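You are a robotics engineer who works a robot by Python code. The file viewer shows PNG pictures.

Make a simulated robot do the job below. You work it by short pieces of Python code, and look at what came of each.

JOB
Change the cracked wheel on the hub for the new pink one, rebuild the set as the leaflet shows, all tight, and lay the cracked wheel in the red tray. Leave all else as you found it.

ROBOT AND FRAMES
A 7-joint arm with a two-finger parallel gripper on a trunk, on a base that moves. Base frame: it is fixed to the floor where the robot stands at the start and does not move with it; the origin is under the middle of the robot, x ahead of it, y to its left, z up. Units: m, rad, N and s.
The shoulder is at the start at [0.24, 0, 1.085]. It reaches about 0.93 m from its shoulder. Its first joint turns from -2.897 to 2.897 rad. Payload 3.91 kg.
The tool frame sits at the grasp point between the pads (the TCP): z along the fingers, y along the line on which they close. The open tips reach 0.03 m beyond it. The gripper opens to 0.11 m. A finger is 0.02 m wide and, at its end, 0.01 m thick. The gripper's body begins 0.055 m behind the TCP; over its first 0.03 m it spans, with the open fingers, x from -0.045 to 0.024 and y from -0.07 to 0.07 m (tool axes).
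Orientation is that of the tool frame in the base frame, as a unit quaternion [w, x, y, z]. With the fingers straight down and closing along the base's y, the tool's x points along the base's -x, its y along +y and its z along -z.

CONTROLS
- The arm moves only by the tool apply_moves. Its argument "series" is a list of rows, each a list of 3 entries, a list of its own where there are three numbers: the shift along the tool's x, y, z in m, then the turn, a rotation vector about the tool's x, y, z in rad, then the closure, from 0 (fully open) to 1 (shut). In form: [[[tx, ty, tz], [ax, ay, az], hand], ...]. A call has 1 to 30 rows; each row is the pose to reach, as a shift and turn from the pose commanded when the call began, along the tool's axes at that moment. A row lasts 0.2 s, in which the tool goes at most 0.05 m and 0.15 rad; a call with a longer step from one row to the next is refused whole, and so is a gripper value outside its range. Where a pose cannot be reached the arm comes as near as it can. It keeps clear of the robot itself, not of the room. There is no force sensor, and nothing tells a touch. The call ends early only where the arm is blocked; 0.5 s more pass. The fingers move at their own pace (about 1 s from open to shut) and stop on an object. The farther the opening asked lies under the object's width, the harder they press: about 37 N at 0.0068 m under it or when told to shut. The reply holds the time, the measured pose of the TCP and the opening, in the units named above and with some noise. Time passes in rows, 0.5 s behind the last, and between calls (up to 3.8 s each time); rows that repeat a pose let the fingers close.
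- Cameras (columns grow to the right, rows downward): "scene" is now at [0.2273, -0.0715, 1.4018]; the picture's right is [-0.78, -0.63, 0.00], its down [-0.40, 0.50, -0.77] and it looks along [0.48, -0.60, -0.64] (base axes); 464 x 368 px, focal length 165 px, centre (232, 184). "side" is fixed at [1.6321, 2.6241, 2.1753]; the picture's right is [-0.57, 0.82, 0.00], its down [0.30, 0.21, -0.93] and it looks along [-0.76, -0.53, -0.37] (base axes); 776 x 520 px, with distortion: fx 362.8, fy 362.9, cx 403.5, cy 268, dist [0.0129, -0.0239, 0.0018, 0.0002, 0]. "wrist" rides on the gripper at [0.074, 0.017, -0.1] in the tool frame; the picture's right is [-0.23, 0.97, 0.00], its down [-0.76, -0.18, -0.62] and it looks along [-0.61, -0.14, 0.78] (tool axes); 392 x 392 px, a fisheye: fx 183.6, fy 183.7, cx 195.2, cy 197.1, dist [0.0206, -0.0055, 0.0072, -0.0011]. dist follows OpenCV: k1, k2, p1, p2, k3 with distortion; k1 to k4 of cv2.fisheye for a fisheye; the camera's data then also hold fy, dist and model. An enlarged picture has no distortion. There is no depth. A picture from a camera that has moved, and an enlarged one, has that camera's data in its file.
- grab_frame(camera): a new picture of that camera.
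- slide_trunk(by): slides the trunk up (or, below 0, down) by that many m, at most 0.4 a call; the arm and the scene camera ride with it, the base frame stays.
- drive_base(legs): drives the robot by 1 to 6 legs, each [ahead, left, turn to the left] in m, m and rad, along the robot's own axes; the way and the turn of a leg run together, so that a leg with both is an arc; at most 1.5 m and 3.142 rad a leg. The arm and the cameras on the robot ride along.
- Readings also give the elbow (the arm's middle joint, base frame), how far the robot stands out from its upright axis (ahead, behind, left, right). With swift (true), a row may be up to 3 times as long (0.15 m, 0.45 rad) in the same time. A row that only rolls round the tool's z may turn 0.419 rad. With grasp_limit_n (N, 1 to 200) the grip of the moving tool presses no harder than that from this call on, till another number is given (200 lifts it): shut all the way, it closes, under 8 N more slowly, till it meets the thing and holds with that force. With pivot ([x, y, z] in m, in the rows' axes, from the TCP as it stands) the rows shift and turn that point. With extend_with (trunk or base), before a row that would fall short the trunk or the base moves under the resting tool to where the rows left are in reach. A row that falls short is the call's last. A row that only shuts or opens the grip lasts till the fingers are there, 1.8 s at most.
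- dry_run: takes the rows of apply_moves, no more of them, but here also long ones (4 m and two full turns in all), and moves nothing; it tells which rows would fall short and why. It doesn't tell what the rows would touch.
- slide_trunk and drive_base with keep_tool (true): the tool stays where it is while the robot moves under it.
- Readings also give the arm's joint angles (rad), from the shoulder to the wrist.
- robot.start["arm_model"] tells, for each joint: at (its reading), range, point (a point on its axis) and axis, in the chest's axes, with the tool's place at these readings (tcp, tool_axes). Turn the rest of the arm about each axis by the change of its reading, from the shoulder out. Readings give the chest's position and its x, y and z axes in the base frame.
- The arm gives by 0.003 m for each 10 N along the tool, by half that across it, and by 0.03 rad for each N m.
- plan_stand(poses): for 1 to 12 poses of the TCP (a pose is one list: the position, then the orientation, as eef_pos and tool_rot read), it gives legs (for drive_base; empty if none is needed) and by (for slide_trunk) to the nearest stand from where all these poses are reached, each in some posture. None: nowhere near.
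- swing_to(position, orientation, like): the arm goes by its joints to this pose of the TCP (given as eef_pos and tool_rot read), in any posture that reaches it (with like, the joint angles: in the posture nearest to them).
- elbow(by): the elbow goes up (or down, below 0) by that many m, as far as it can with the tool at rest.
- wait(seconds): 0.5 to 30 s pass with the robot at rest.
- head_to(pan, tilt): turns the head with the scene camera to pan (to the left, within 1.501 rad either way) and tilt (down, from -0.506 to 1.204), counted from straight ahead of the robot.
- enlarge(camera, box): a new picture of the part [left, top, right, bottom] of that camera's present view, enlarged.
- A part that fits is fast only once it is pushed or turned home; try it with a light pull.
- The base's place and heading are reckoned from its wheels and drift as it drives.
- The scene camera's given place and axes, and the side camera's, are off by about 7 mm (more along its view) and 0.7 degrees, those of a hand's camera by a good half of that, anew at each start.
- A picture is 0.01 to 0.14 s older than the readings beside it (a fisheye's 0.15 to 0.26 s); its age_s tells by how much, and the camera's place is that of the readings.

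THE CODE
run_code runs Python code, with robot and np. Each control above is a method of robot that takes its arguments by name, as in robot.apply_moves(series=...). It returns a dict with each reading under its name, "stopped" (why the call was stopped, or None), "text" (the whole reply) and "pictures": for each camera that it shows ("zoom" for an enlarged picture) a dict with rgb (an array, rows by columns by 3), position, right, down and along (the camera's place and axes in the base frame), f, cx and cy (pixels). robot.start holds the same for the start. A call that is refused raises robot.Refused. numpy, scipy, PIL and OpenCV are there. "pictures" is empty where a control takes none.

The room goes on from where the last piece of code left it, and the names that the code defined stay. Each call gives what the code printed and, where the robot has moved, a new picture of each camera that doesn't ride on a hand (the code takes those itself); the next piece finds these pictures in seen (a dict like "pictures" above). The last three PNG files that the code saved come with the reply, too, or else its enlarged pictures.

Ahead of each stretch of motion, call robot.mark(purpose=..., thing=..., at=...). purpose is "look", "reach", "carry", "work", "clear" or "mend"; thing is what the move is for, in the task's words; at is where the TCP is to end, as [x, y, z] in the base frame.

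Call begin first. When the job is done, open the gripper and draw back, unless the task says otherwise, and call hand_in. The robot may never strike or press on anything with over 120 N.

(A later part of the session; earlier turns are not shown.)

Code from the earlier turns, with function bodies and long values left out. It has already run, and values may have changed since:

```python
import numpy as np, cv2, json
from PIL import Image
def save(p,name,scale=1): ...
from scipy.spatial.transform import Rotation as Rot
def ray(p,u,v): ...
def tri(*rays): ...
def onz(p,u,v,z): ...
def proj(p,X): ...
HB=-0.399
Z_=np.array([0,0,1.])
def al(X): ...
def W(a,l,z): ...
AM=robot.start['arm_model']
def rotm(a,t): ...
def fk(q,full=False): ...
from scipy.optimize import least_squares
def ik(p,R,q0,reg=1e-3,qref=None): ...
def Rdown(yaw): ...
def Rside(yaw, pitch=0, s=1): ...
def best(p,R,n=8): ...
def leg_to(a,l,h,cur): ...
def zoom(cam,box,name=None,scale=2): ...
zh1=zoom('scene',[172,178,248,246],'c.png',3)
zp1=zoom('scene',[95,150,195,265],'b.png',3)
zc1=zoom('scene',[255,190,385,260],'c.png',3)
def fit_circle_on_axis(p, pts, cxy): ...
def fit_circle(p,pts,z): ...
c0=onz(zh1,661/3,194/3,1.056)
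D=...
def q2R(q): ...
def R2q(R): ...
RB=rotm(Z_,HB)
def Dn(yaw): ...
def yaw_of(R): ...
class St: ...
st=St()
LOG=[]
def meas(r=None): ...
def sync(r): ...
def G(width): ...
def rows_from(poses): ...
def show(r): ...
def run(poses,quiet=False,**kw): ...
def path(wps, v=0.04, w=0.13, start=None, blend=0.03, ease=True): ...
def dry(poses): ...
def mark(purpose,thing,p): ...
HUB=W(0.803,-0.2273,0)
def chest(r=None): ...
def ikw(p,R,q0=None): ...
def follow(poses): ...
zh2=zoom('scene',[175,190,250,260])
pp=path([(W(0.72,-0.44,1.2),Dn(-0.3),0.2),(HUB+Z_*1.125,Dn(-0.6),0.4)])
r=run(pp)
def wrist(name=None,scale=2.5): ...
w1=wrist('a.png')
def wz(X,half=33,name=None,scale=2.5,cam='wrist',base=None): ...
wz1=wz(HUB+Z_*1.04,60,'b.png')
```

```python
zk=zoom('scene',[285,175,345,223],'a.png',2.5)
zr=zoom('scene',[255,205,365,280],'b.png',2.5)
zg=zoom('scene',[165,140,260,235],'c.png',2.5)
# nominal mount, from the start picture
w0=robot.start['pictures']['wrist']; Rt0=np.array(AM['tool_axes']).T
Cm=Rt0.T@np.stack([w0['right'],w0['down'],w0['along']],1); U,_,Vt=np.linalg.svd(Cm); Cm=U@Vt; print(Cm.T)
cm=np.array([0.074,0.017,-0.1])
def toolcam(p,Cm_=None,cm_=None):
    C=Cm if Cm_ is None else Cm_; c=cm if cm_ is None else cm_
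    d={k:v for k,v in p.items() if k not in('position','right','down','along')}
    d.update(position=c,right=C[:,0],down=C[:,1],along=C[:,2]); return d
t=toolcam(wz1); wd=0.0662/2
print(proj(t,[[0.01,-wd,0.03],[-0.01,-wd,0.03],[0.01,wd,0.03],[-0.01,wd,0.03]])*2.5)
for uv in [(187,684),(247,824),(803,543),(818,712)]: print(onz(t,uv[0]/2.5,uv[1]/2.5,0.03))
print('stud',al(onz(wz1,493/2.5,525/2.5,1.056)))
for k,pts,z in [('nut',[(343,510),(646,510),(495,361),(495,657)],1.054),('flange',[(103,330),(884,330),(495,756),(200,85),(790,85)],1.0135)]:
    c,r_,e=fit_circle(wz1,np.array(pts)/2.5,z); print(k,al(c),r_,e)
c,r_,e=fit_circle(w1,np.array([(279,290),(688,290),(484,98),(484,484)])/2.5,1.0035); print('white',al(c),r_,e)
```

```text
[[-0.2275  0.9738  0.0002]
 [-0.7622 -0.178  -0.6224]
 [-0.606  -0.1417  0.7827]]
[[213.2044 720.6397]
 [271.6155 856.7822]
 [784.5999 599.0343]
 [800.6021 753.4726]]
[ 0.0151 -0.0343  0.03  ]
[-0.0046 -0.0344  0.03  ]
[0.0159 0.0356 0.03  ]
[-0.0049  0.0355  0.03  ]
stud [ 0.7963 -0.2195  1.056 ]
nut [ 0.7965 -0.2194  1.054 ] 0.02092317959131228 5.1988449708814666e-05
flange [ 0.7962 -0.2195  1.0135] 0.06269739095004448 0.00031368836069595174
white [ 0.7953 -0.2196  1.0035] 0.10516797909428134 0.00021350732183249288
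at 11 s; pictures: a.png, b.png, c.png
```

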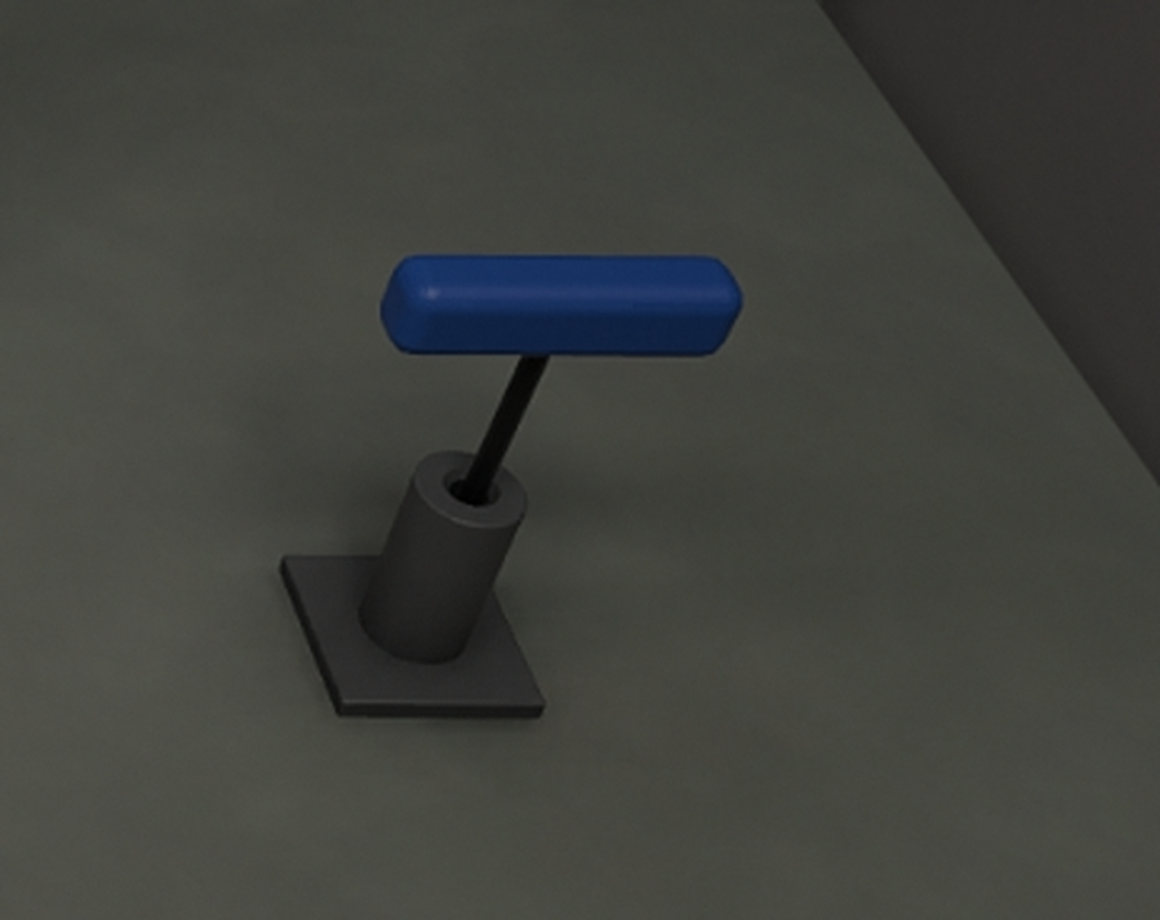

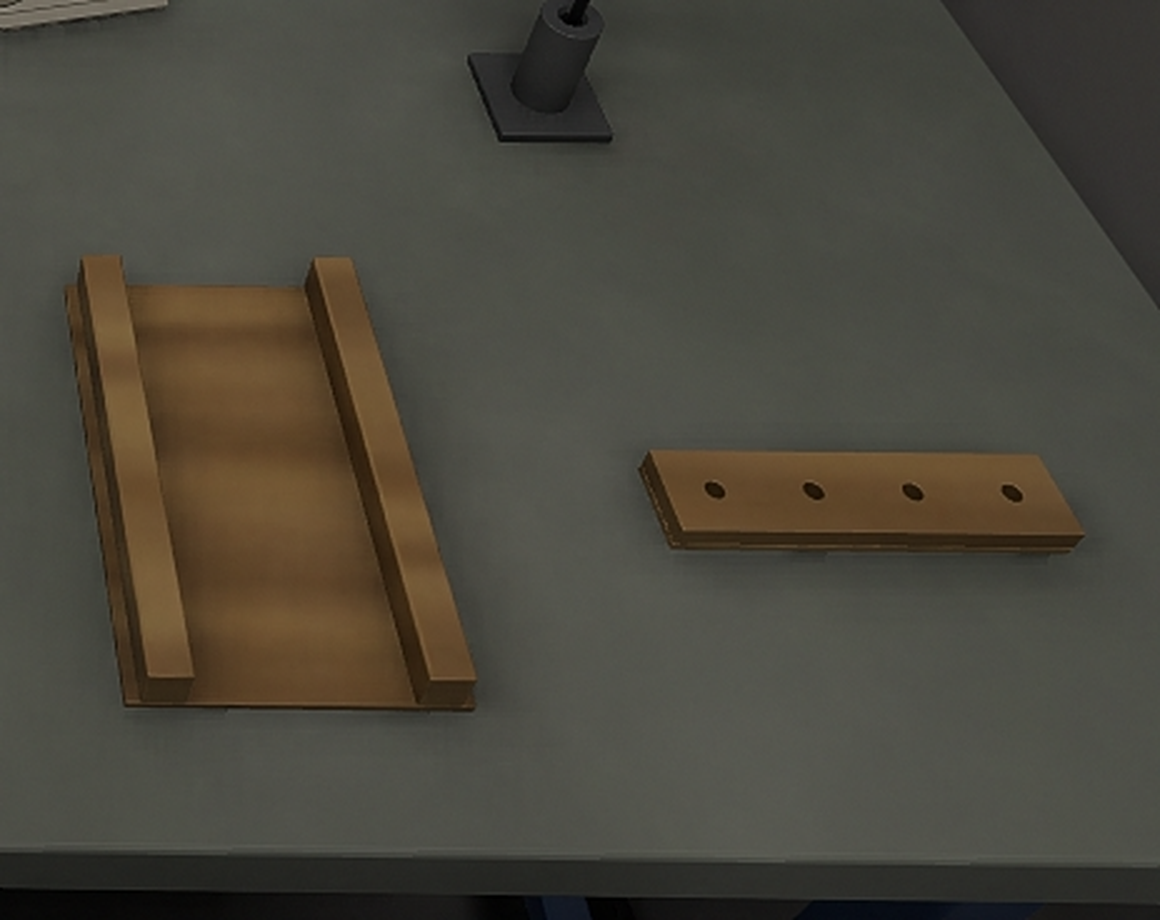

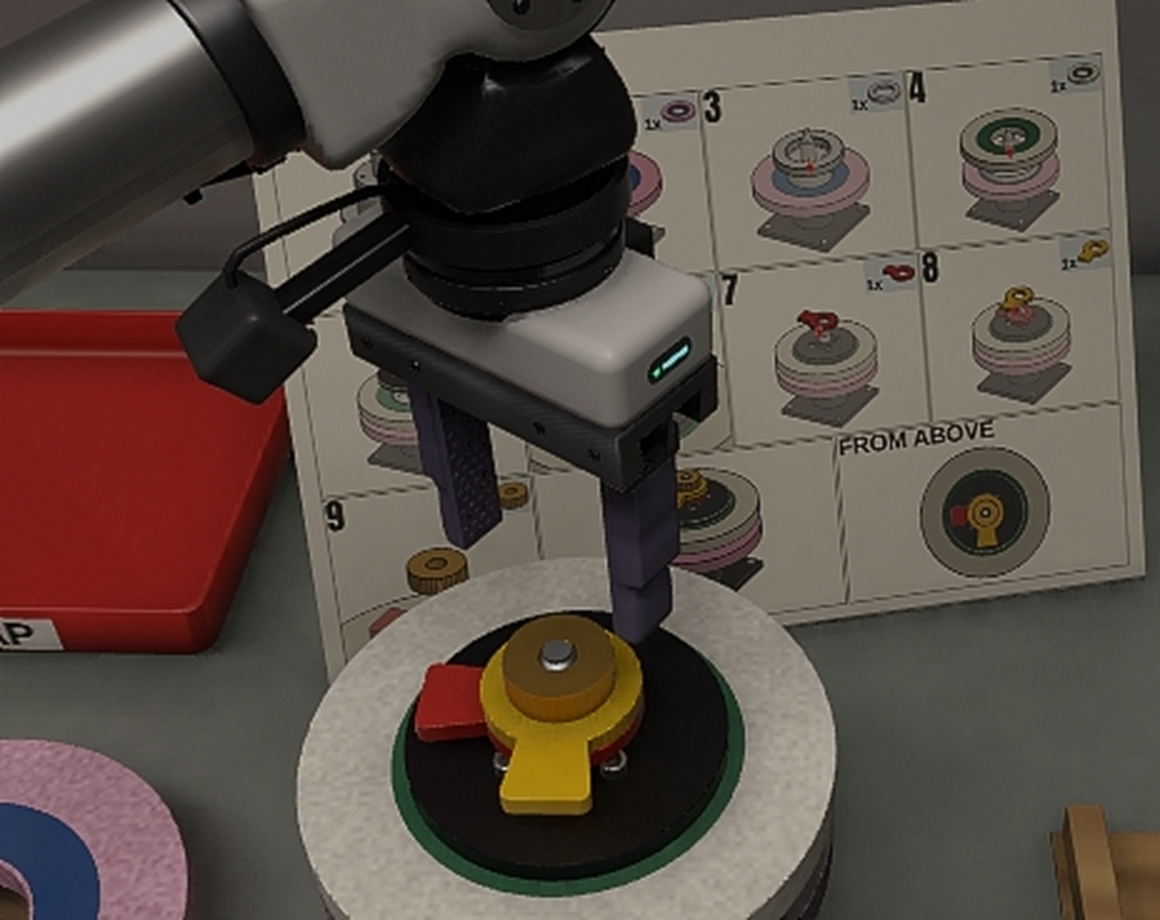

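```python
from scipy.ndimage import map_coordinates, gaussian_filter
cm=np.array([0.0735,0.017,-0.1005])
def cam_R(p): return np.stack([p['right'],p['down'],p['along']],1)
def ortho(M): U,_,Vt=np.linalg.svd(M); return U@Vt
def tool_of(p):
    Rt=ortho(cam_R(p))@Cm.T; return np.array(p['position'])-Rt@cm,Rt
CAL=dict(w=np.zeros(6),s=np.zeros(6))
def fix(p,kind,cal=None):
    v=(cal or CAL)[kind]; R=ortho(cam_R(p)); R2=R@Rot.from_rotvec(v[3:]).as_matrix()
    d=dict(p); d.update(position=np.array(p['position'])+R@v[:3],right=R2[:,0],down=R2[:,1],along=R2[:,2]); return d
def prj(p,X):
    # pixel-edge convention
    return proj(p,X)
def circ(c,r,ang,R=None):
    P=np.c_[r*np.cos(ang),r*np.sin(ang),0*ang]
    return np.asarray(c)+(P@(RB if R is None else R).T)
def edges(p,c,r,ang,srch=6,R=None,thr=4,sign=0):
    img=gaussian_filter(p['rgb'].astype(float),(0.7,0.7,0)); ang=np.asarray(ang,float)
    uv=proj(p,circ(c,r,ang,R)); t=proj(p,circ(c,r,ang+1e-3,R))-uv; t/=np.linalg.norm(t,axis=1)[:,None]; n=np.c_[t[:,1],-t[:,0]]
    o=proj(p,circ(c,r*1.01,ang,R))-uv; n*=np.sign((n*o).sum(1))[:,None]
    s=np.arange(-srch,srch+0.01,0.25); out=[]
    for a,b,tt in zip(uv,n,t):
        if not(srch<a[0]<img.shape[1]-srch and srch<a[1]<img.shape[0]-srch): continue
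        pr=0
        for k in(-1,0,1):
            Q=a+s[:,None]*b+k*tt-0.5
            pr=pr+np.stack([map_coordinates(img[...,ch],[Q[:,1],Q[:,0]],order=1) for ch in range(3)],1)/3
        gr=np.gradient(pr,0.25,axis=0); g=np.linalg.norm(gr,axis=1) if sign==0 else sign*gr.sum(1)/1.73
        i=np.argmax(g)
        if g[i]<thr or i<3 or i>len(s)-4: continue
        lo=max(i-5,0);hi=min(i+6,len(s)); wgt=np.clip(g[lo:hi]-0.5*g[i],0,None)
        out.append(a+b*(wgt@s[lo:hi]/wgt.sum()))
    return np.array(out).reshape(-1,2)
def rays(p,uv):
    uv=np.asarray(uv,float).reshape(-1,2)
    x=(uv[:,0]-p['cx'])/p['f']; y=(uv[:,1]-p['cy'])/p.get('fy',p['f'])
    if p.get('model')=='fisheye':
        td=np.hypot(x,y); th=td.copy(); k=p['dist']
        for _ in range(8): th=td/(1+k[0]*th**2+k[1]*th**4+k[2]*th**6+k[3]*th**8)
        c=np.c_[x/td*np.sin(th),y/td*np.sin(th),np.cos(th)]
    else: c=np.c_[x,y,np.ones(len(x))]
    d=c@cam_R(p).T; return np.array(p['position']),d/np.linalg.norm(d,axis=1)[:,None]
def onzs(p,uv,z):
    o,d=rays(p,uv); return o+d*((z-o[2])/d[:,2])[:,None]
def draw(p,name,pts=(),curves=(),scale=2.5):
    im=np.array(Image.fromarray(p['rgb']).resize((int(p['rgb'].shape[1]*scale),int(p['rgb'].shape[0]*scale)),Image.LANCZOS))
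    for c in curves:
        cv2.polylines(im,[np.round((proj(p,c)*scale-0.5)*16).astype(np.int32)],False,(0,255,255),1,cv2.LINE_AA,4)
    for q in pts:
        for u,v in np.reshape(q,(-1,2)): cv2.circle(im,(int(round((u*scale-.5)*16)),int(round((v*scale-.5)*16))),32,(255,0,255),-1,cv2.LINE_AA,4)
    Image.fromarray(im).save(name)
# close look at the finger tips
pt,Rt=tool_of(w1); print(al(pt),al(st.p))
def crop(p,box,k):
    x0,y0,x1,y1=box; return Image.fromarray(p['rgb']).resize((int((x1-x0)*k),int((y1-y0)*k)),Image.LANCZOS,box=box)
fl=zoom('wrist',[110,150,176,216]); fr=zoom('wrist',[220,130,286,196])
def gam(a,g=0.6): return (255*(a/255.)**g).astype(np.uint8)
Image.fromarray(gam(np.hstack([fl['rgb'],fr['rgb']]))).resize((1568,784),Image.LANCZOS).save('a.png')
zg2=zoom('scene',[185,180,240,224]); Image.fromarray(gam(zg2['rgb'])).resize((1392,1104),Image.LANCZOS).save('b.png')
print(fl['f'],zg2['f'])
```

```text
[ 0.8043 -0.2249  1.1258] [ 0.803  -0.2273  1.125 ]
970.0 1383.0
at 11 s; pictures: a.png, b.png
```

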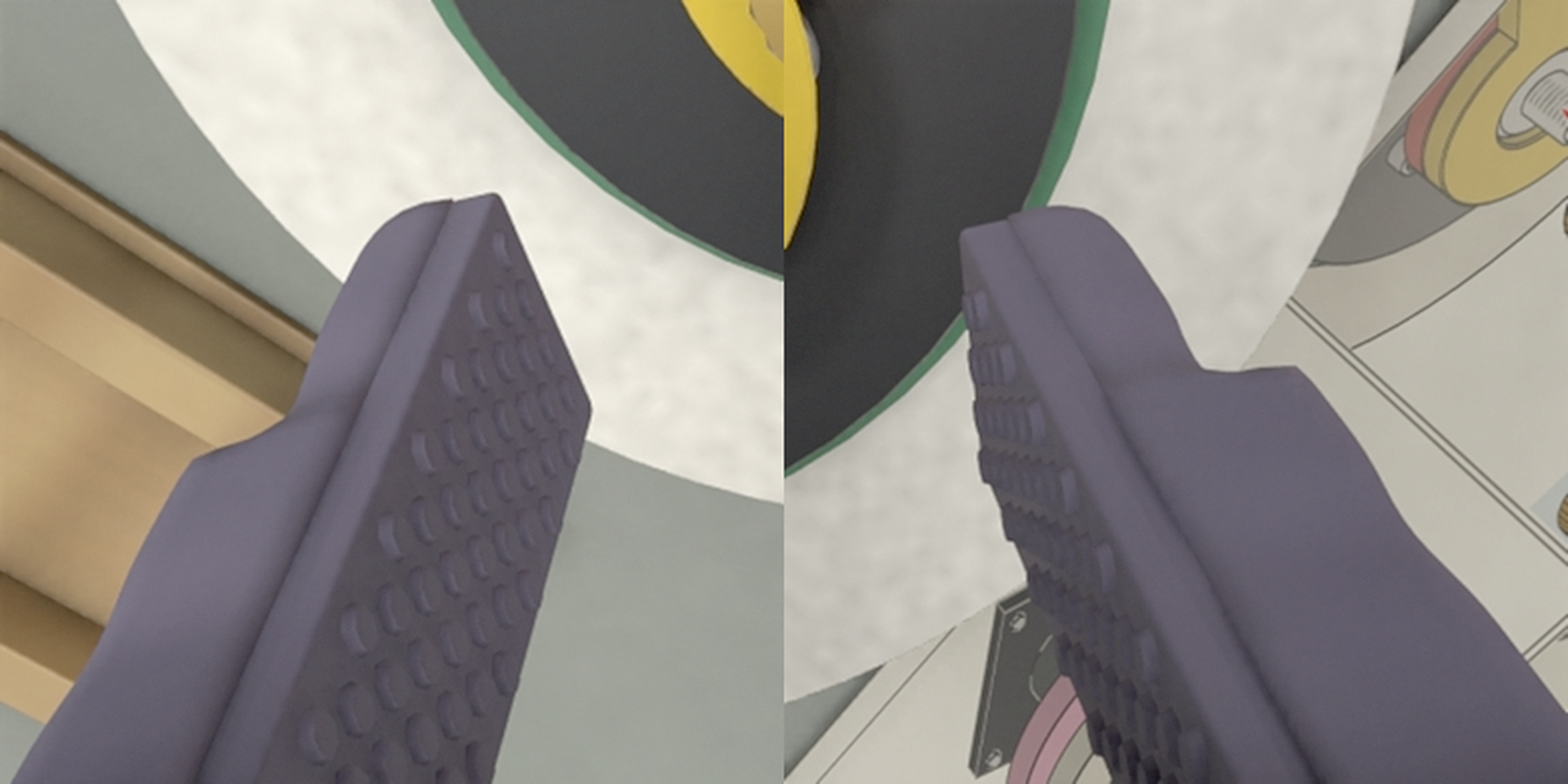

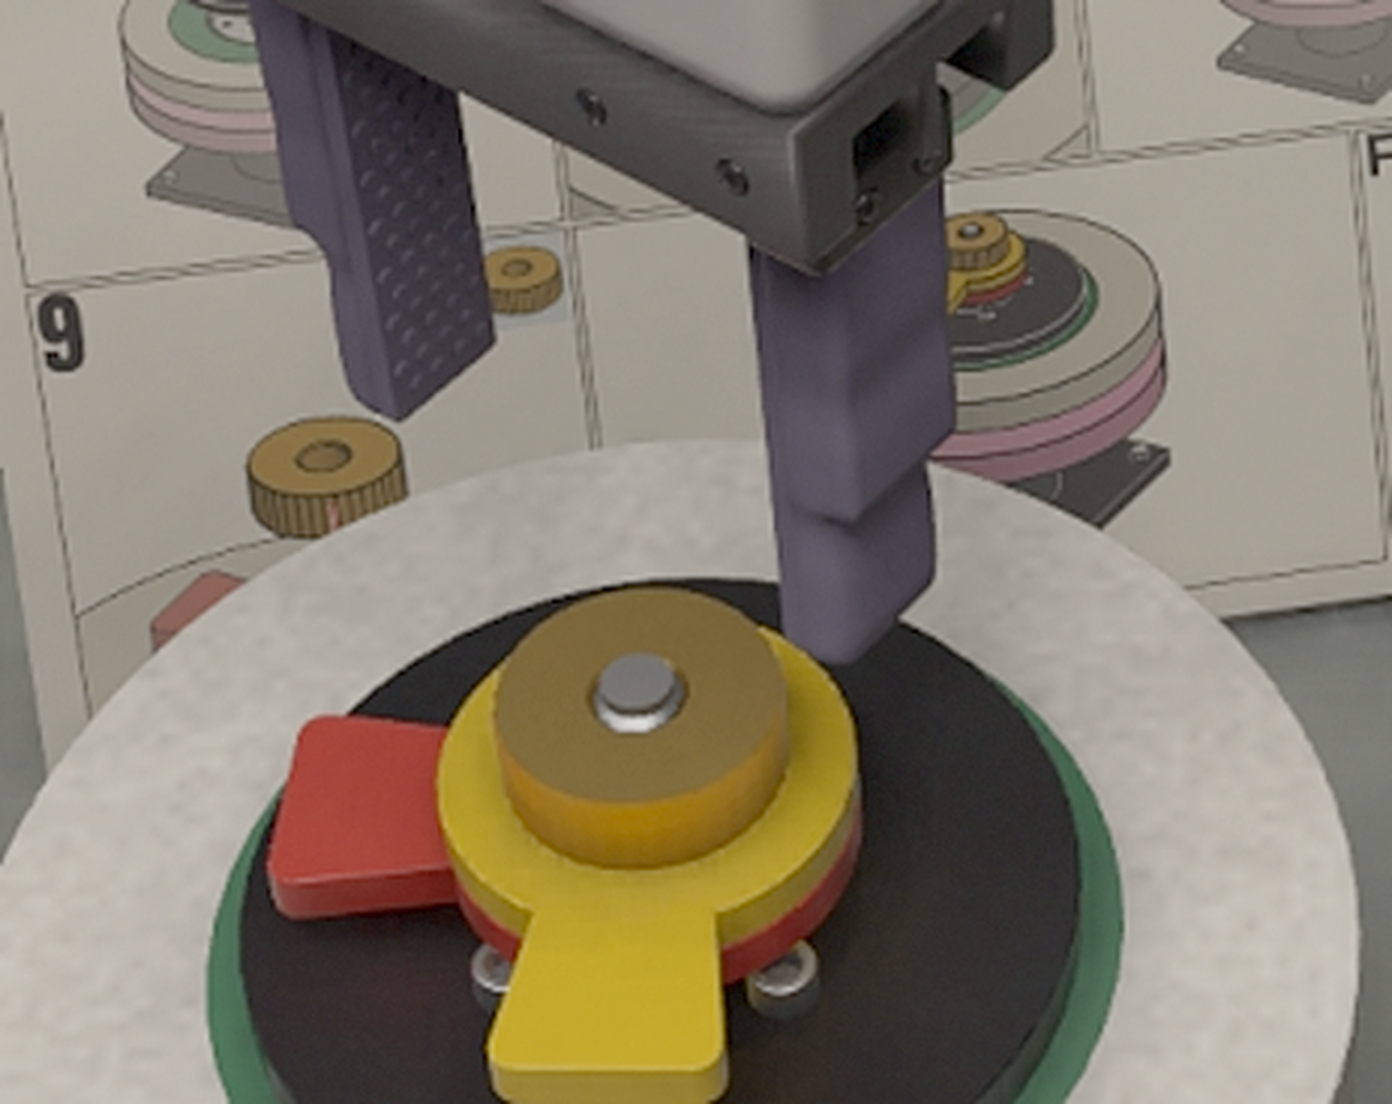

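```python
# observations: ('tool',pic,kind,uv,(xs,ys,w),toolpose) ; ('circ',pic,kind,uvs,name) ; ('pt',pic,kind,uv,name)
OBS=[]
PAR=dict(w=np.zeros(6),s=np.zeros(6),hub=np.array([0.796,-0.2245]),fin=np.array([0.0100,0.0007,0.03]),
  white=np.array([0.1,1.008]),flange=np.array([0.06,1.018]),yel=np.array([0.029,1.043]),nut=np.array([0.0198,1.058]))
PRI=dict(w=(np.zeros(6),np.array([.003,.003,.007,.005,.005,.005])),s=(np.zeros(6),np.array([.005,.005,.012,.009,.009,.009])),fin=(np.array([0.01,0.0007,0.03]),np.array([.0004,.0004,.0007])))
T1=tool_of(w1)
for pic,kind,uv,sx,sy in [(fl,'w',(497/2,193/2),1,-1),(fl,'w',(592/2,410/2),-1,-1),(fr,'w',(176/2,231/2),1,1),(zg2,'s',(398/3,421/3),1,1),(zg2,'s',(496/3,341/3),-1,1)]:
    OBS.append(('tool',pic,kind,uv,(sx,sy,0.0662),T1))
def addc(pic,kind,name,c,r,ang,srch=5,**k):
    e=edges(pic,c,r,np.radians(ang),srch,**k); OBS.append(('circ',pic,kind,e,name)); return e
def guess(pic,pts,z,s): 
    c,r_,e=fit_circle(pic,np.array(pts)/s,z); return c,r_
al360=np.arange(0,360,6)
E=[addc(wz1,'w','flange',*guess(wz1,[(103,330),(884,330),(495,756),(200,85),(790,85)],1.0135,2.5),al360,3),
 addc(wz1,'w','nut',*guess(wz1,[(343,510),(646,510),(495,361),(495,657)],1.054,2.5),al360,3)]
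draw(wz1,'a.png',E)
E=[addc(w1,'w','white',*guess(w1,[(279,290),(688,290),(484,98),(484,484)],1.0035,2.5),np.arange(60,250,6),3)]
draw(w1,'b.png',E)
for pic in (zh1,zh2):
    c=W(0.8033,-0.2273,0)
    E=[addc(pic,'s','white',c+Z_*1.0037,0.0997,np.arange(-100,100,6),4),addc(pic,'s','flange',c+Z_*1.0139,0.0596,np.r_[-90:-5:6],4),addc(pic,'s','nut',c+Z_*1.0536,0.0195,al360[::2],4),addc(pic,'s','white',c+Z_*1.0037,0.0997,np.arange(140,220,6),4)]
draw(zh2,'c.png',E)
def solve(free=None,verbose=True):
    keys=free or list(PAR); x0=np.concatenate([PAR[k] for k in keys]); 
    def unpack(x):
        d=dict(PAR); i=0
        for k in keys: n=len(PAR[k]); d[k]=x[i:i+n]; i+=n
        return d
    def res(x,split=False):
        d=unpack(x); out=[]
        for o in OBS:
            p=fix(o[1],o[2],d)
            if o[0]=='tool':
                sx,sy,wd=o[4]; X=o[5][0]+o[5][1]@np.array([sx*d['fin'][0],sy*(wd/2+d['fin'][1]),d['fin'][2]])
                oo,dd=rays(p,o[3]); v=X-oo; out.append((v-dd[0]*(v@dd[0]))/0.0004)
            elif o[0]=='circ':
                if len(o[3])==0: out.append(np.zeros(1)); continue
                r_,z=d[o[4]][-2:]; cc=d['hub'] if len(d[o[4]])==2 else d[o[4]][:2]
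                Q=onzs(p,o[3],z); e=np.linalg.norm(Q[:,:2]-W(*cc,0)[:2],axis=1)-r_
                out.append(e/0.0004*np.sqrt(min(1,4/len(e))))
            elif o[0]=='pt':
                X=W(*d[o[4]]); oo,dd=rays(p,o[3]); v=X-oo; out.append((v-dd[0]*(v@dd[0]))/(o[5] if len(o)>5 else 0.0004))
        if split: return out
        for k,(m,s) in PRI.items(): out.append((d[k]-m)/s)
        return np.concatenate(out)
    s=least_squares(res,x0,loss='soft_l1',f_scale=1.0,x_scale=1e-3)
    PAR.update(unpack(s.x)); CAL['w']=PAR['w']; CAL['s']=PAR['s']
    C=np.linalg.pinv(s.jac.T@s.jac); sd=unpack(np.sqrt(np.diag(C)))
    if verbose:
        for k in keys: print(k,PAR[k],'sd',np.round(sd[k]*1000,1))
        print([round(float(np.linalg.norm(e)),1) for e in res(s.x,True)])
del PAR['yel']
solve()
```

```text
w [-0.0001  0.0033  0.0088  0.0027  0.003   0.0057] sd [0.7 0.7 1.3 3.7 4.5 5.1]
s [-0.0034 -0.0015 -0.0082  0.0004 -0.0024  0.0026] sd [3.  1.5 2.3 2.5 5.8 4.9]
hub [ 0.7997 -0.2222] sd [0.6 0.3]
fin [0.0097 0.0006 0.0301] sd [0.2 0.3 0.7]
white [0.1001 1.0085] sd [0.4 1.1]
flange [0.0601 1.0183] sd [0.3 1.1]
nut [0.0198 1.0591] sd [0.2 1.1]
[0.5, 0.1, 0.4, 0.4, 0.6, 1.6, 1.7, 0.8, 1.0, 2.3, 2.8, 0.4, 0.8, 2.6, 4.2, 0.4]
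at 11 s; pictures: a.png, b.png, c.png
```

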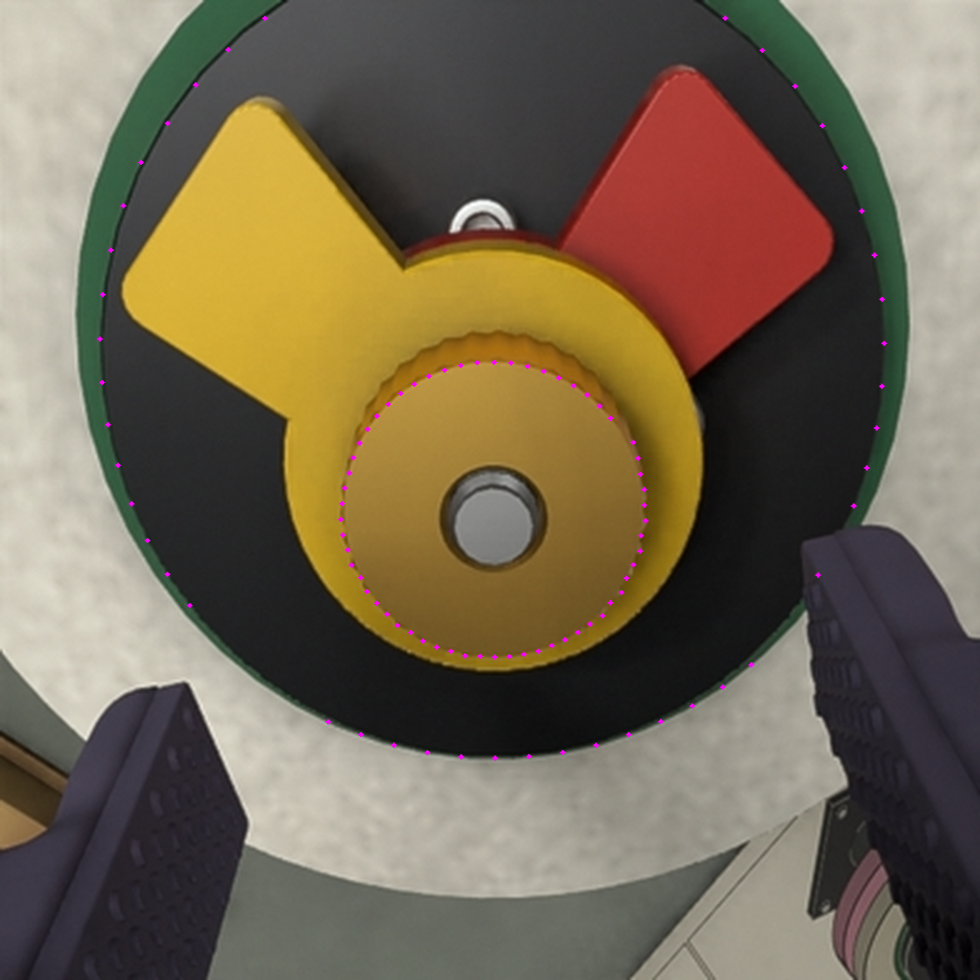

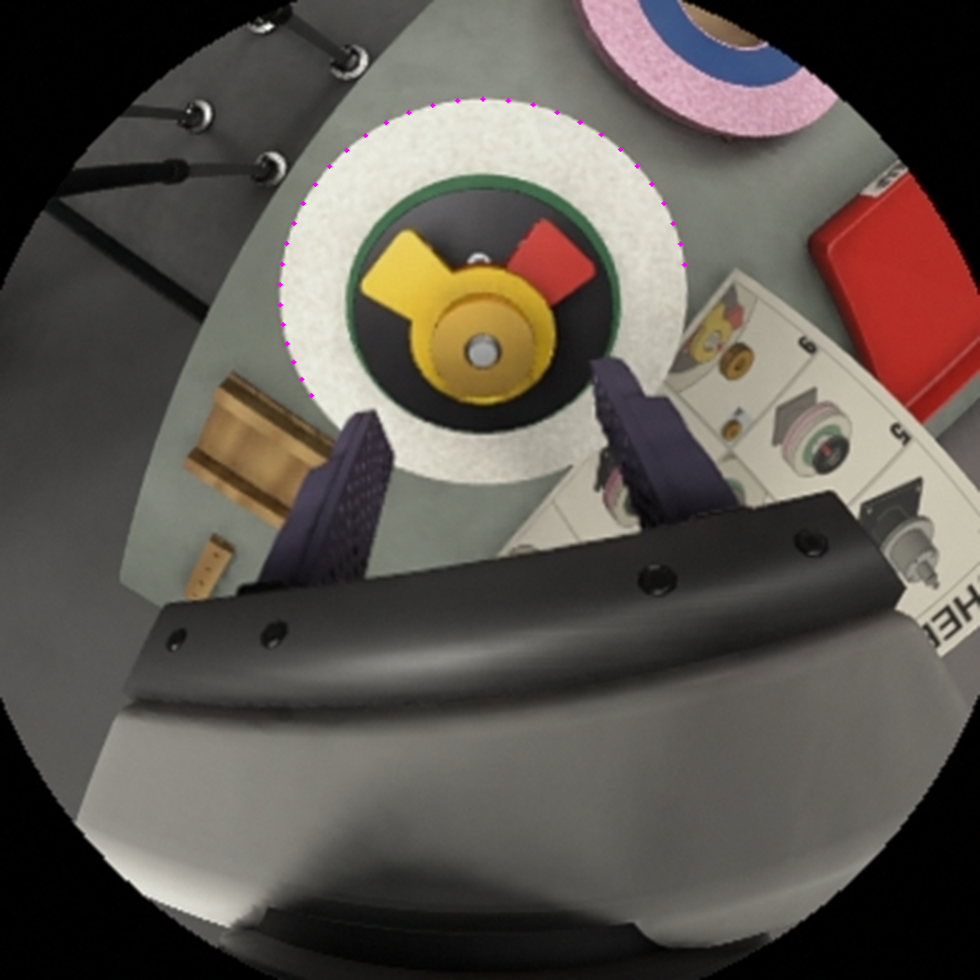

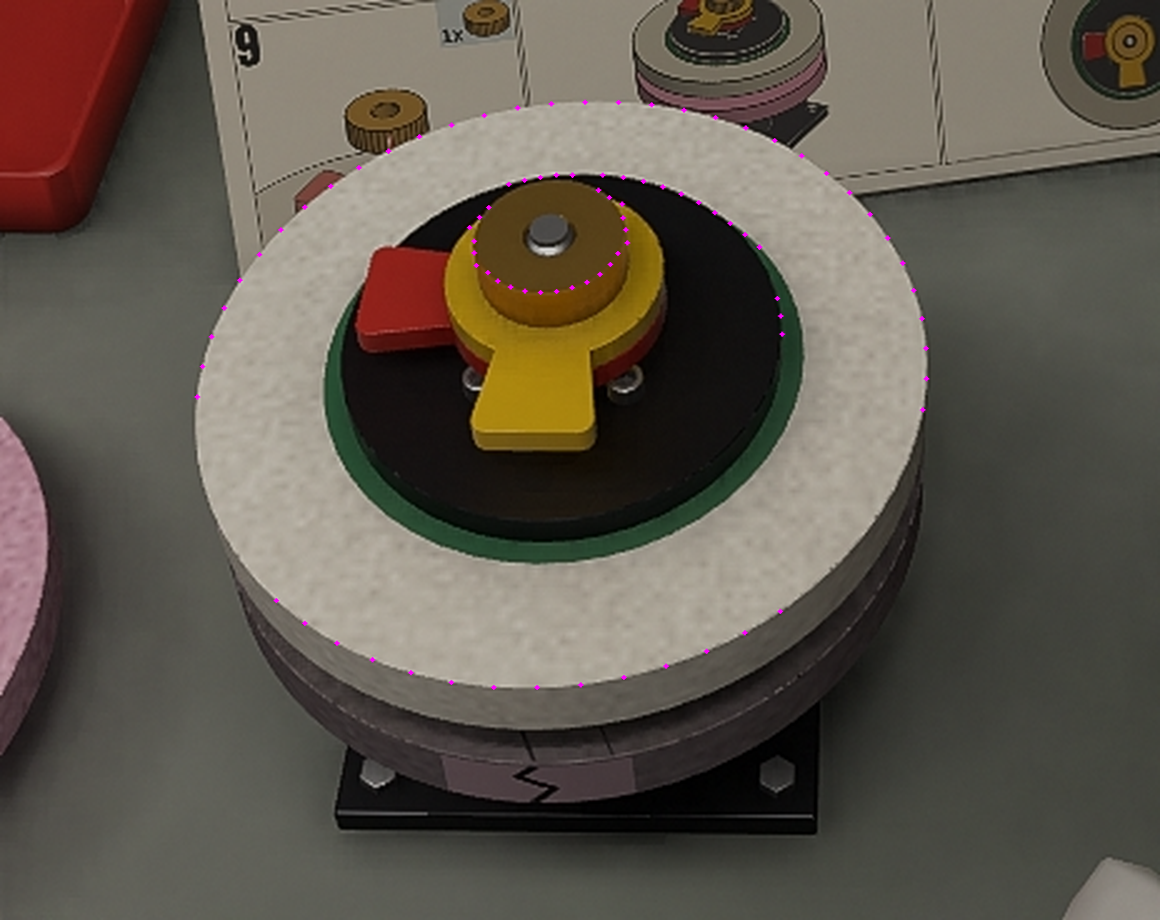

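```python
def FW(p): return fix(p,'w')
def FS(p): return fix(p,'s')
def hub(z=0): return W(*PAR['hub'],z)
for n,pts,z in [('yel',[(240,106),(128,276),(405,267),(289,417)],1.043),('red',[(700,72),(829,226),(558,250),(692,376)],1.035)]:
    Q=np.array([al(x-hub()) for x in onzs(FW(wz1),np.array(pts)/2.5,z)])[:,:2]; print(n,Q.round(4).tolist(),np.degrees(np.arctan2(*Q[:2].mean(0)[::-1])),np.degrees(np.arctan2(*Q[2:].mean(0)[::-1])))
print('screw',al(onzs(FW(wz1),[482/2.5,232/2.5],1.0245)[0]-hub()))
st.off=tool_of(w1)[0]-st.p
def tgt(p): return np.asarray(p)-st.off
def upd(p=None):
    p=p or wrist(); t,R=tool_of(p); st.off=t-st.p; st.tool=(t,R)
    print('tool',al(t),'off',np.round(al(st.off)*1000,1),'tilt',np.round(RB.T@Rot.from_matrix(R@st.R.T).as_rotvec(),4)); return p
r=run(path([(tgt(hub(1.095)),Dn(-0.6),G(0.056)),(tgt(hub(1.0765)),Dn(-0.6),G(0.056))],v=0.02,blend=0.005))
w2=upd(); wz2=wz(hub(1.05),55,'a.png')
zg3=zoom('scene',[185,185,240,229],'b.png',2.5)
```

```text
yel [[-0.052, 0.0131], [-0.0521, -0.0117], [-0.0265, 0.0128], [-0.0265, -0.0122]] 179.22561163815152 179.3027614647762
red [[-0.0127, 0.0523], [0.0123, 0.0522], [-0.0121, 0.0264], [0.0128, 0.0275]] 90.21655594946782 89.28357816627668
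screw [-0.0198  0.0198  1.0245]
t 11.9 stop None | alz [ 0.7977 -0.2248  1.0773] yaw -0.604 err mm [-0.8 -0.2  1.6] rot [-0.004  0.    -0.004] w 0.056 
   q [-1.251, 1.688, 1.312, 2.094, 1.337, 1.731, 2.873] elb [0.55 0.03 1.22] trunk [-0.68, 0.002]
tool [ 0.7999 -0.2245  1.0767] off [1.5 0.  1.1] tilt [-0.0006 -0.0001 -0.0031]
at 12 s; pictures: scene, side, a.png, b.png
```

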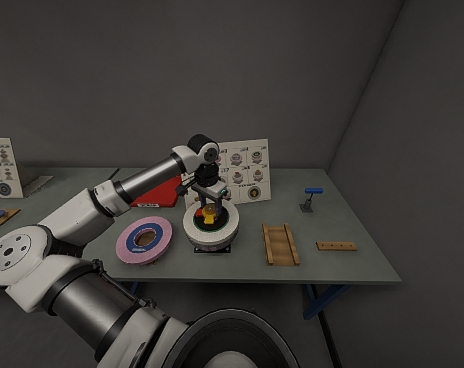

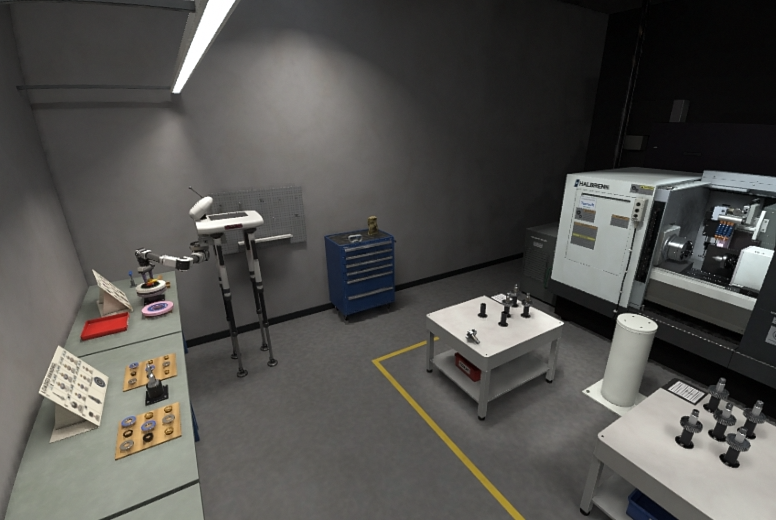

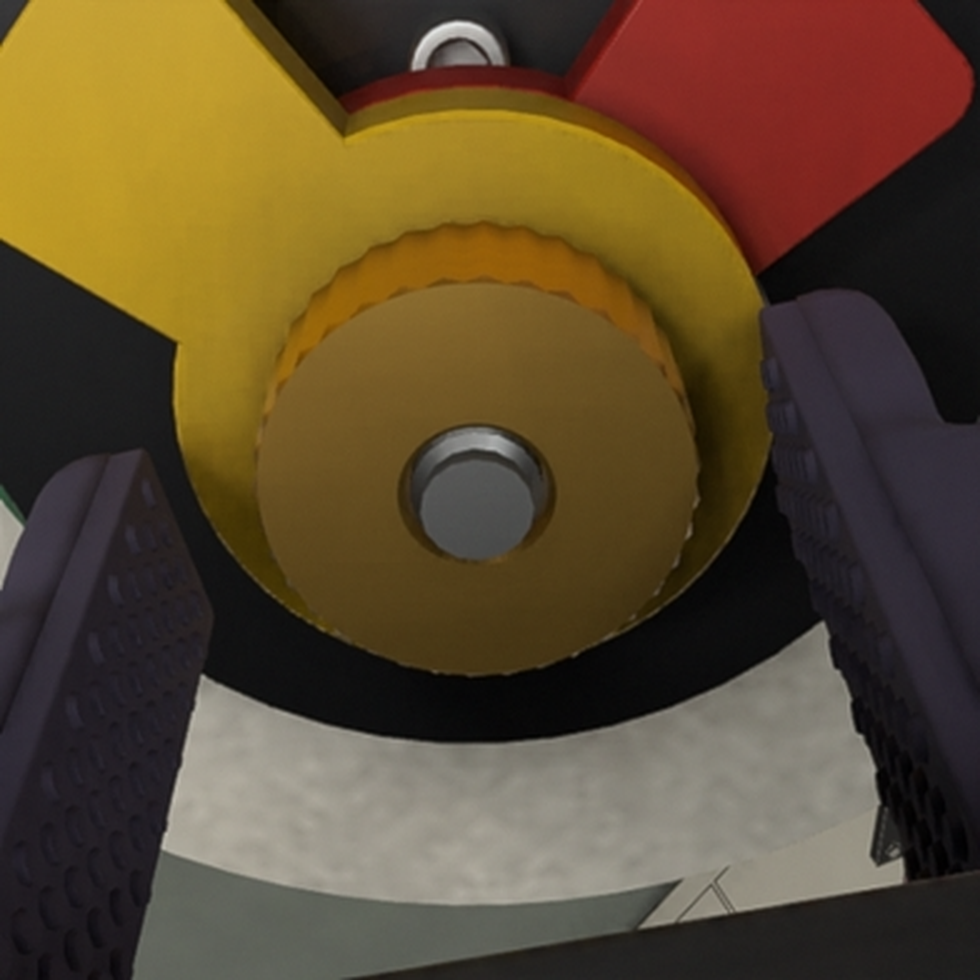

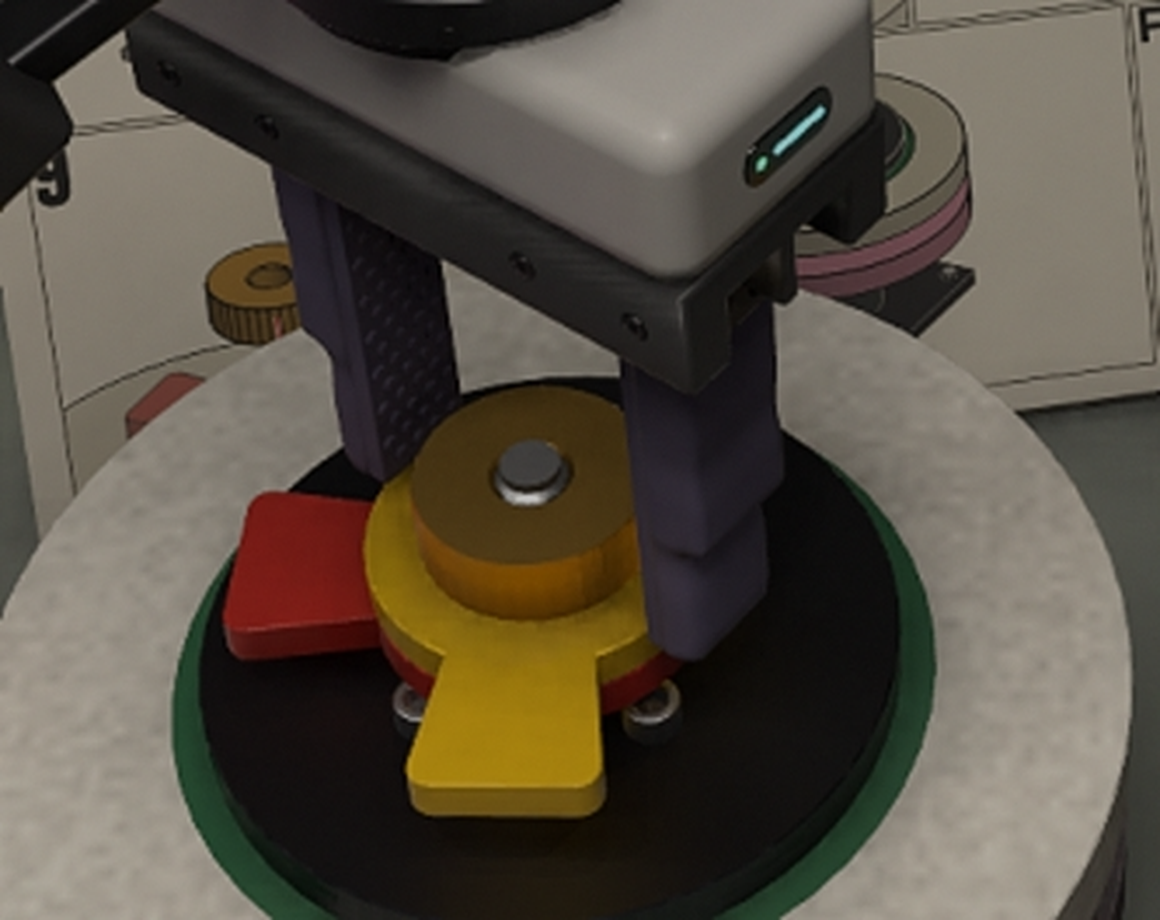

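```python
def cfit(p,c,r,ang=al360,srch=6,it=2,fixr=False,name=None,**k):
    # circle on the level plane through c, from its edge in a corrected picture
    c=np.array(c,float); ang=np.radians(ang)
    for i in range(it):
        e=edges(p,c,r,ang,srch if i==0 else min(srch,3),**k); Q=onzs(p,e,c[2])[:,:2]
        f=lambda v:(np.linalg.norm(Q-v[:2],axis=1)-(r if fixr else v[2]))
        s=least_squares(f,[c[0],c[1],r],loss='cauchy',f_scale=0.0002,x_scale=1e-3); c[:2]=s.x[:2]; r=r if fixr else s.x[2]
    if name: draw(p,name,[e],[circ(c,r,np.linspace(0,6.29,100))])
    return c,r,float(np.median(np.abs(s.fun))),len(e)
def pc(n,t): print(n,al(t[0]),'r %.4f res %.2fmm n %d'%(t[1],t[2]*1000,t[3]))
pc('nut',cfit(FW(wz2),hub(1.0591),0.0198,srch=14,it=3,name='a.png'))
pc('white',cfit(FW(w2),hub(1.0085),0.1,np.arange(70,220,6),srch=5))
pc('nut w1',cfit(FW(wz1),hub(1.0591),0.0198))
print(al(tool_of(w2)[0]),al(meas()[0]),al(st.p))
c,C=chest(); print(al(c+C@fk(np.array(st.last['joint angles']))[0]), al(c), [ (al(np.array(l[2]['chest position'])),al(np.array(l[2]['chest position'])+np.array(l[2]['chest axes']).T@fk(np.array(l[2]['joint angles']))[0]-l[0])) for l in LOG])
print(al(zg2['position']),al(zg3['position']),zg2['along'],zg3['along'])
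```

```text
nut [ 0.7977 -0.2207  1.0591] r 0.0190 res 0.06mm n 57
white [ 0.7984 -0.2216  1.0085] r 0.0976 res 0.05mm n 25
nut w1 [ 0.7996 -0.2218  1.0591] r 0.0196 res 0.07mm n 59
[ 0.7999 -0.2245  1.0767] [ 0.7977 -0.2248  1.0773] [ 0.7985 -0.2245  1.0757]
[ 0.8004 -0.2251  1.0771] [ 0.3034 -0.3038  1.1645] [(array([ 0.3035, -0.3037,  1.1643]), array([0.0012, 0.0027, 0.0005])), (array([ 0.3034, -0.3038,  1.1645]), array([ 0.002 , -0.0006,  0.0014]))]
[ 0.423  -0.3038  1.4804] [ 0.4226 -0.304   1.4805] [ 0.706  -0.294  -0.6443] [ 0.7062 -0.294  -0.6441]
at 12 s; pictures: a.png
```

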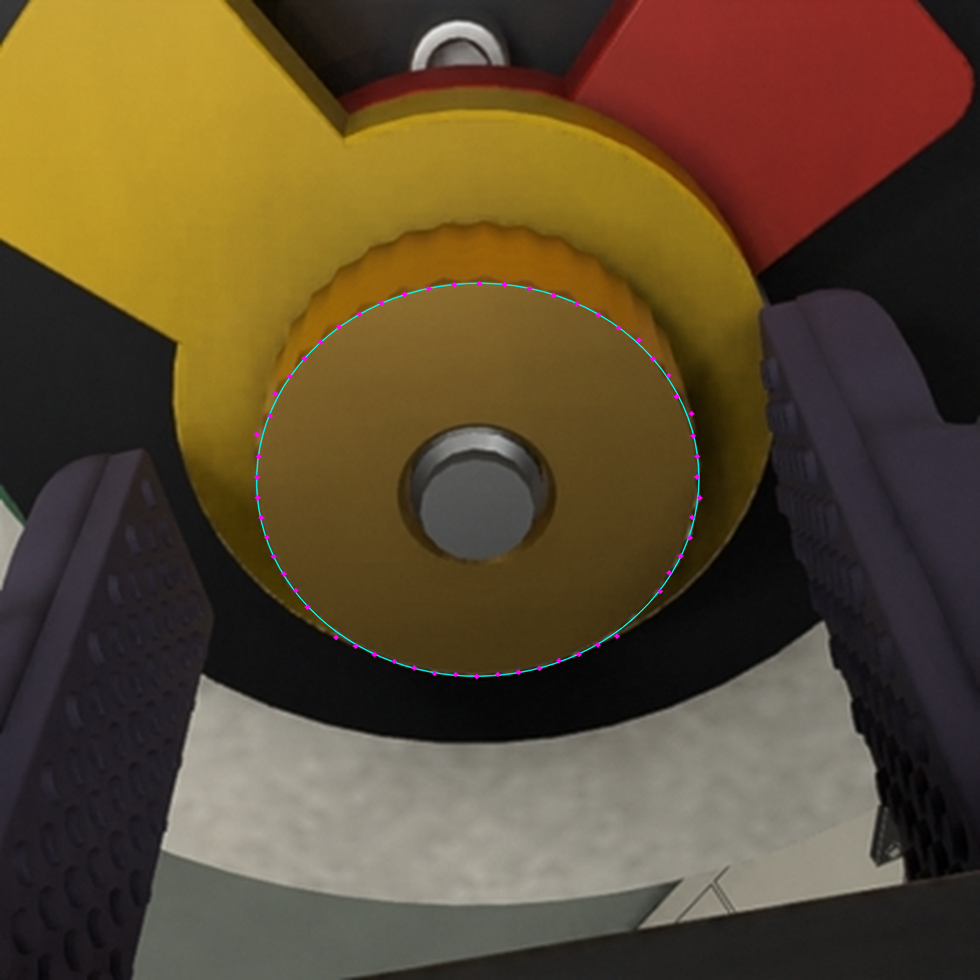

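```python
w2b=upd(); wz2b=wz(hub(1.05),55)
pc('nut',cfit(FW(wz2b),hub(1.0591),0.0198,srch=14,it=3,name='a.png'))
pc('white',cfit(FW(w2b),hub(1.0085),0.1,np.arange(70,220,6),srch=5))
print(w2b['age_s'],wz2b['age_s'],wz2b['position'],wz2['position'])
```

```text
tool [ 0.7999 -0.2245  1.0767] off [1.5 0.  1.1] tilt [-0.0006 -0.0001 -0.0031]
nut [ 0.7977 -0.2207  1.0591] r 0.0190 res 0.06mm n 55
white [ 0.7984 -0.2216  1.0085] r 0.0976 res 0.05mm n 25
0.178 0.178 [ 0.6246 -0.4465  1.1772] [ 0.6246 -0.4465  1.1772]
at 12 s; pictures: a.png
```

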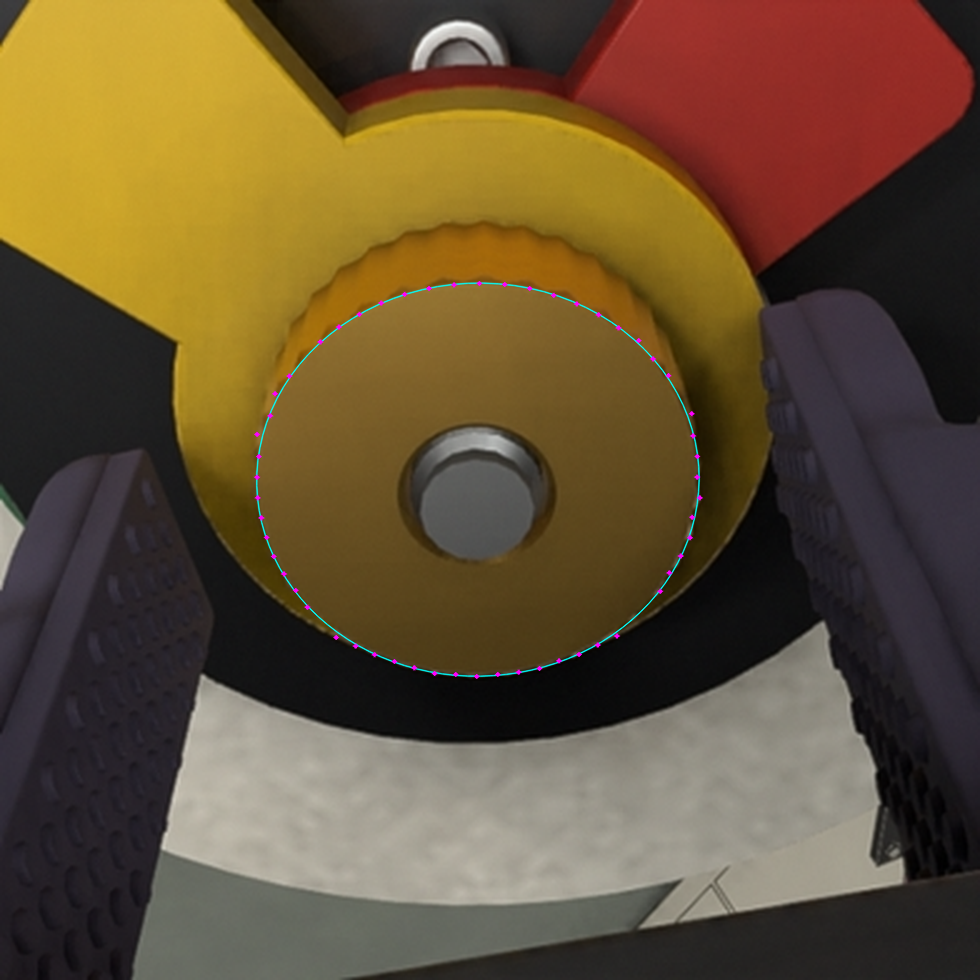

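```python
r=robot.wait(seconds=0.5); st.last=r; show(r)
w2b=upd(); wz2b=wz(hub(1.05),55)
pc('nut',cfit(FW(wz2b),hub(1.0591),0.0198,srch=14,it=3))
pc('white',cfit(FW(w2b),hub(1.0085),0.1,np.arange(70,220,6),srch=5))
print(w2b['age_s'],wz2b['age_s'],wz2b['position'],wz2['position'])
print(proj(FW(wz2b),hub(1.0591))*2.5,proj(FW(wz2),hub(1.0591))*2.5)
```

```text
t 12.4 stop None | alz [ 0.7978 -0.2247  1.0773] yaw -0.604 err mm [-0.7 -0.2  1.6] rot [-0.002 -0.002 -0.004] w 0.056 
   q [-1.251, 1.689, 1.312, 2.094, 1.337, 1.731, 2.871] elb [0.55 0.03 1.22] trunk [-0.68, 0.002]
tool [ 0.8    -0.2245  1.0767] off [1.5 0.  1.1] tilt [ 0.0008 -0.0012 -0.0026]
nut [ 0.7995 -0.2224  1.0591] r 0.0196 res 0.09mm n 56
white [ 0.7998 -0.2228  1.0085] r 0.1000 res 0.05mm n 25
0.188 0.188 [ 0.6245 -0.4466  1.1772] [ 0.6246 -0.4465  1.1772]
[[484.5189 522.4837]] [[484.0908 522.1513]]
at 12 s; pictures: scene, side, 058_zoom.png
```

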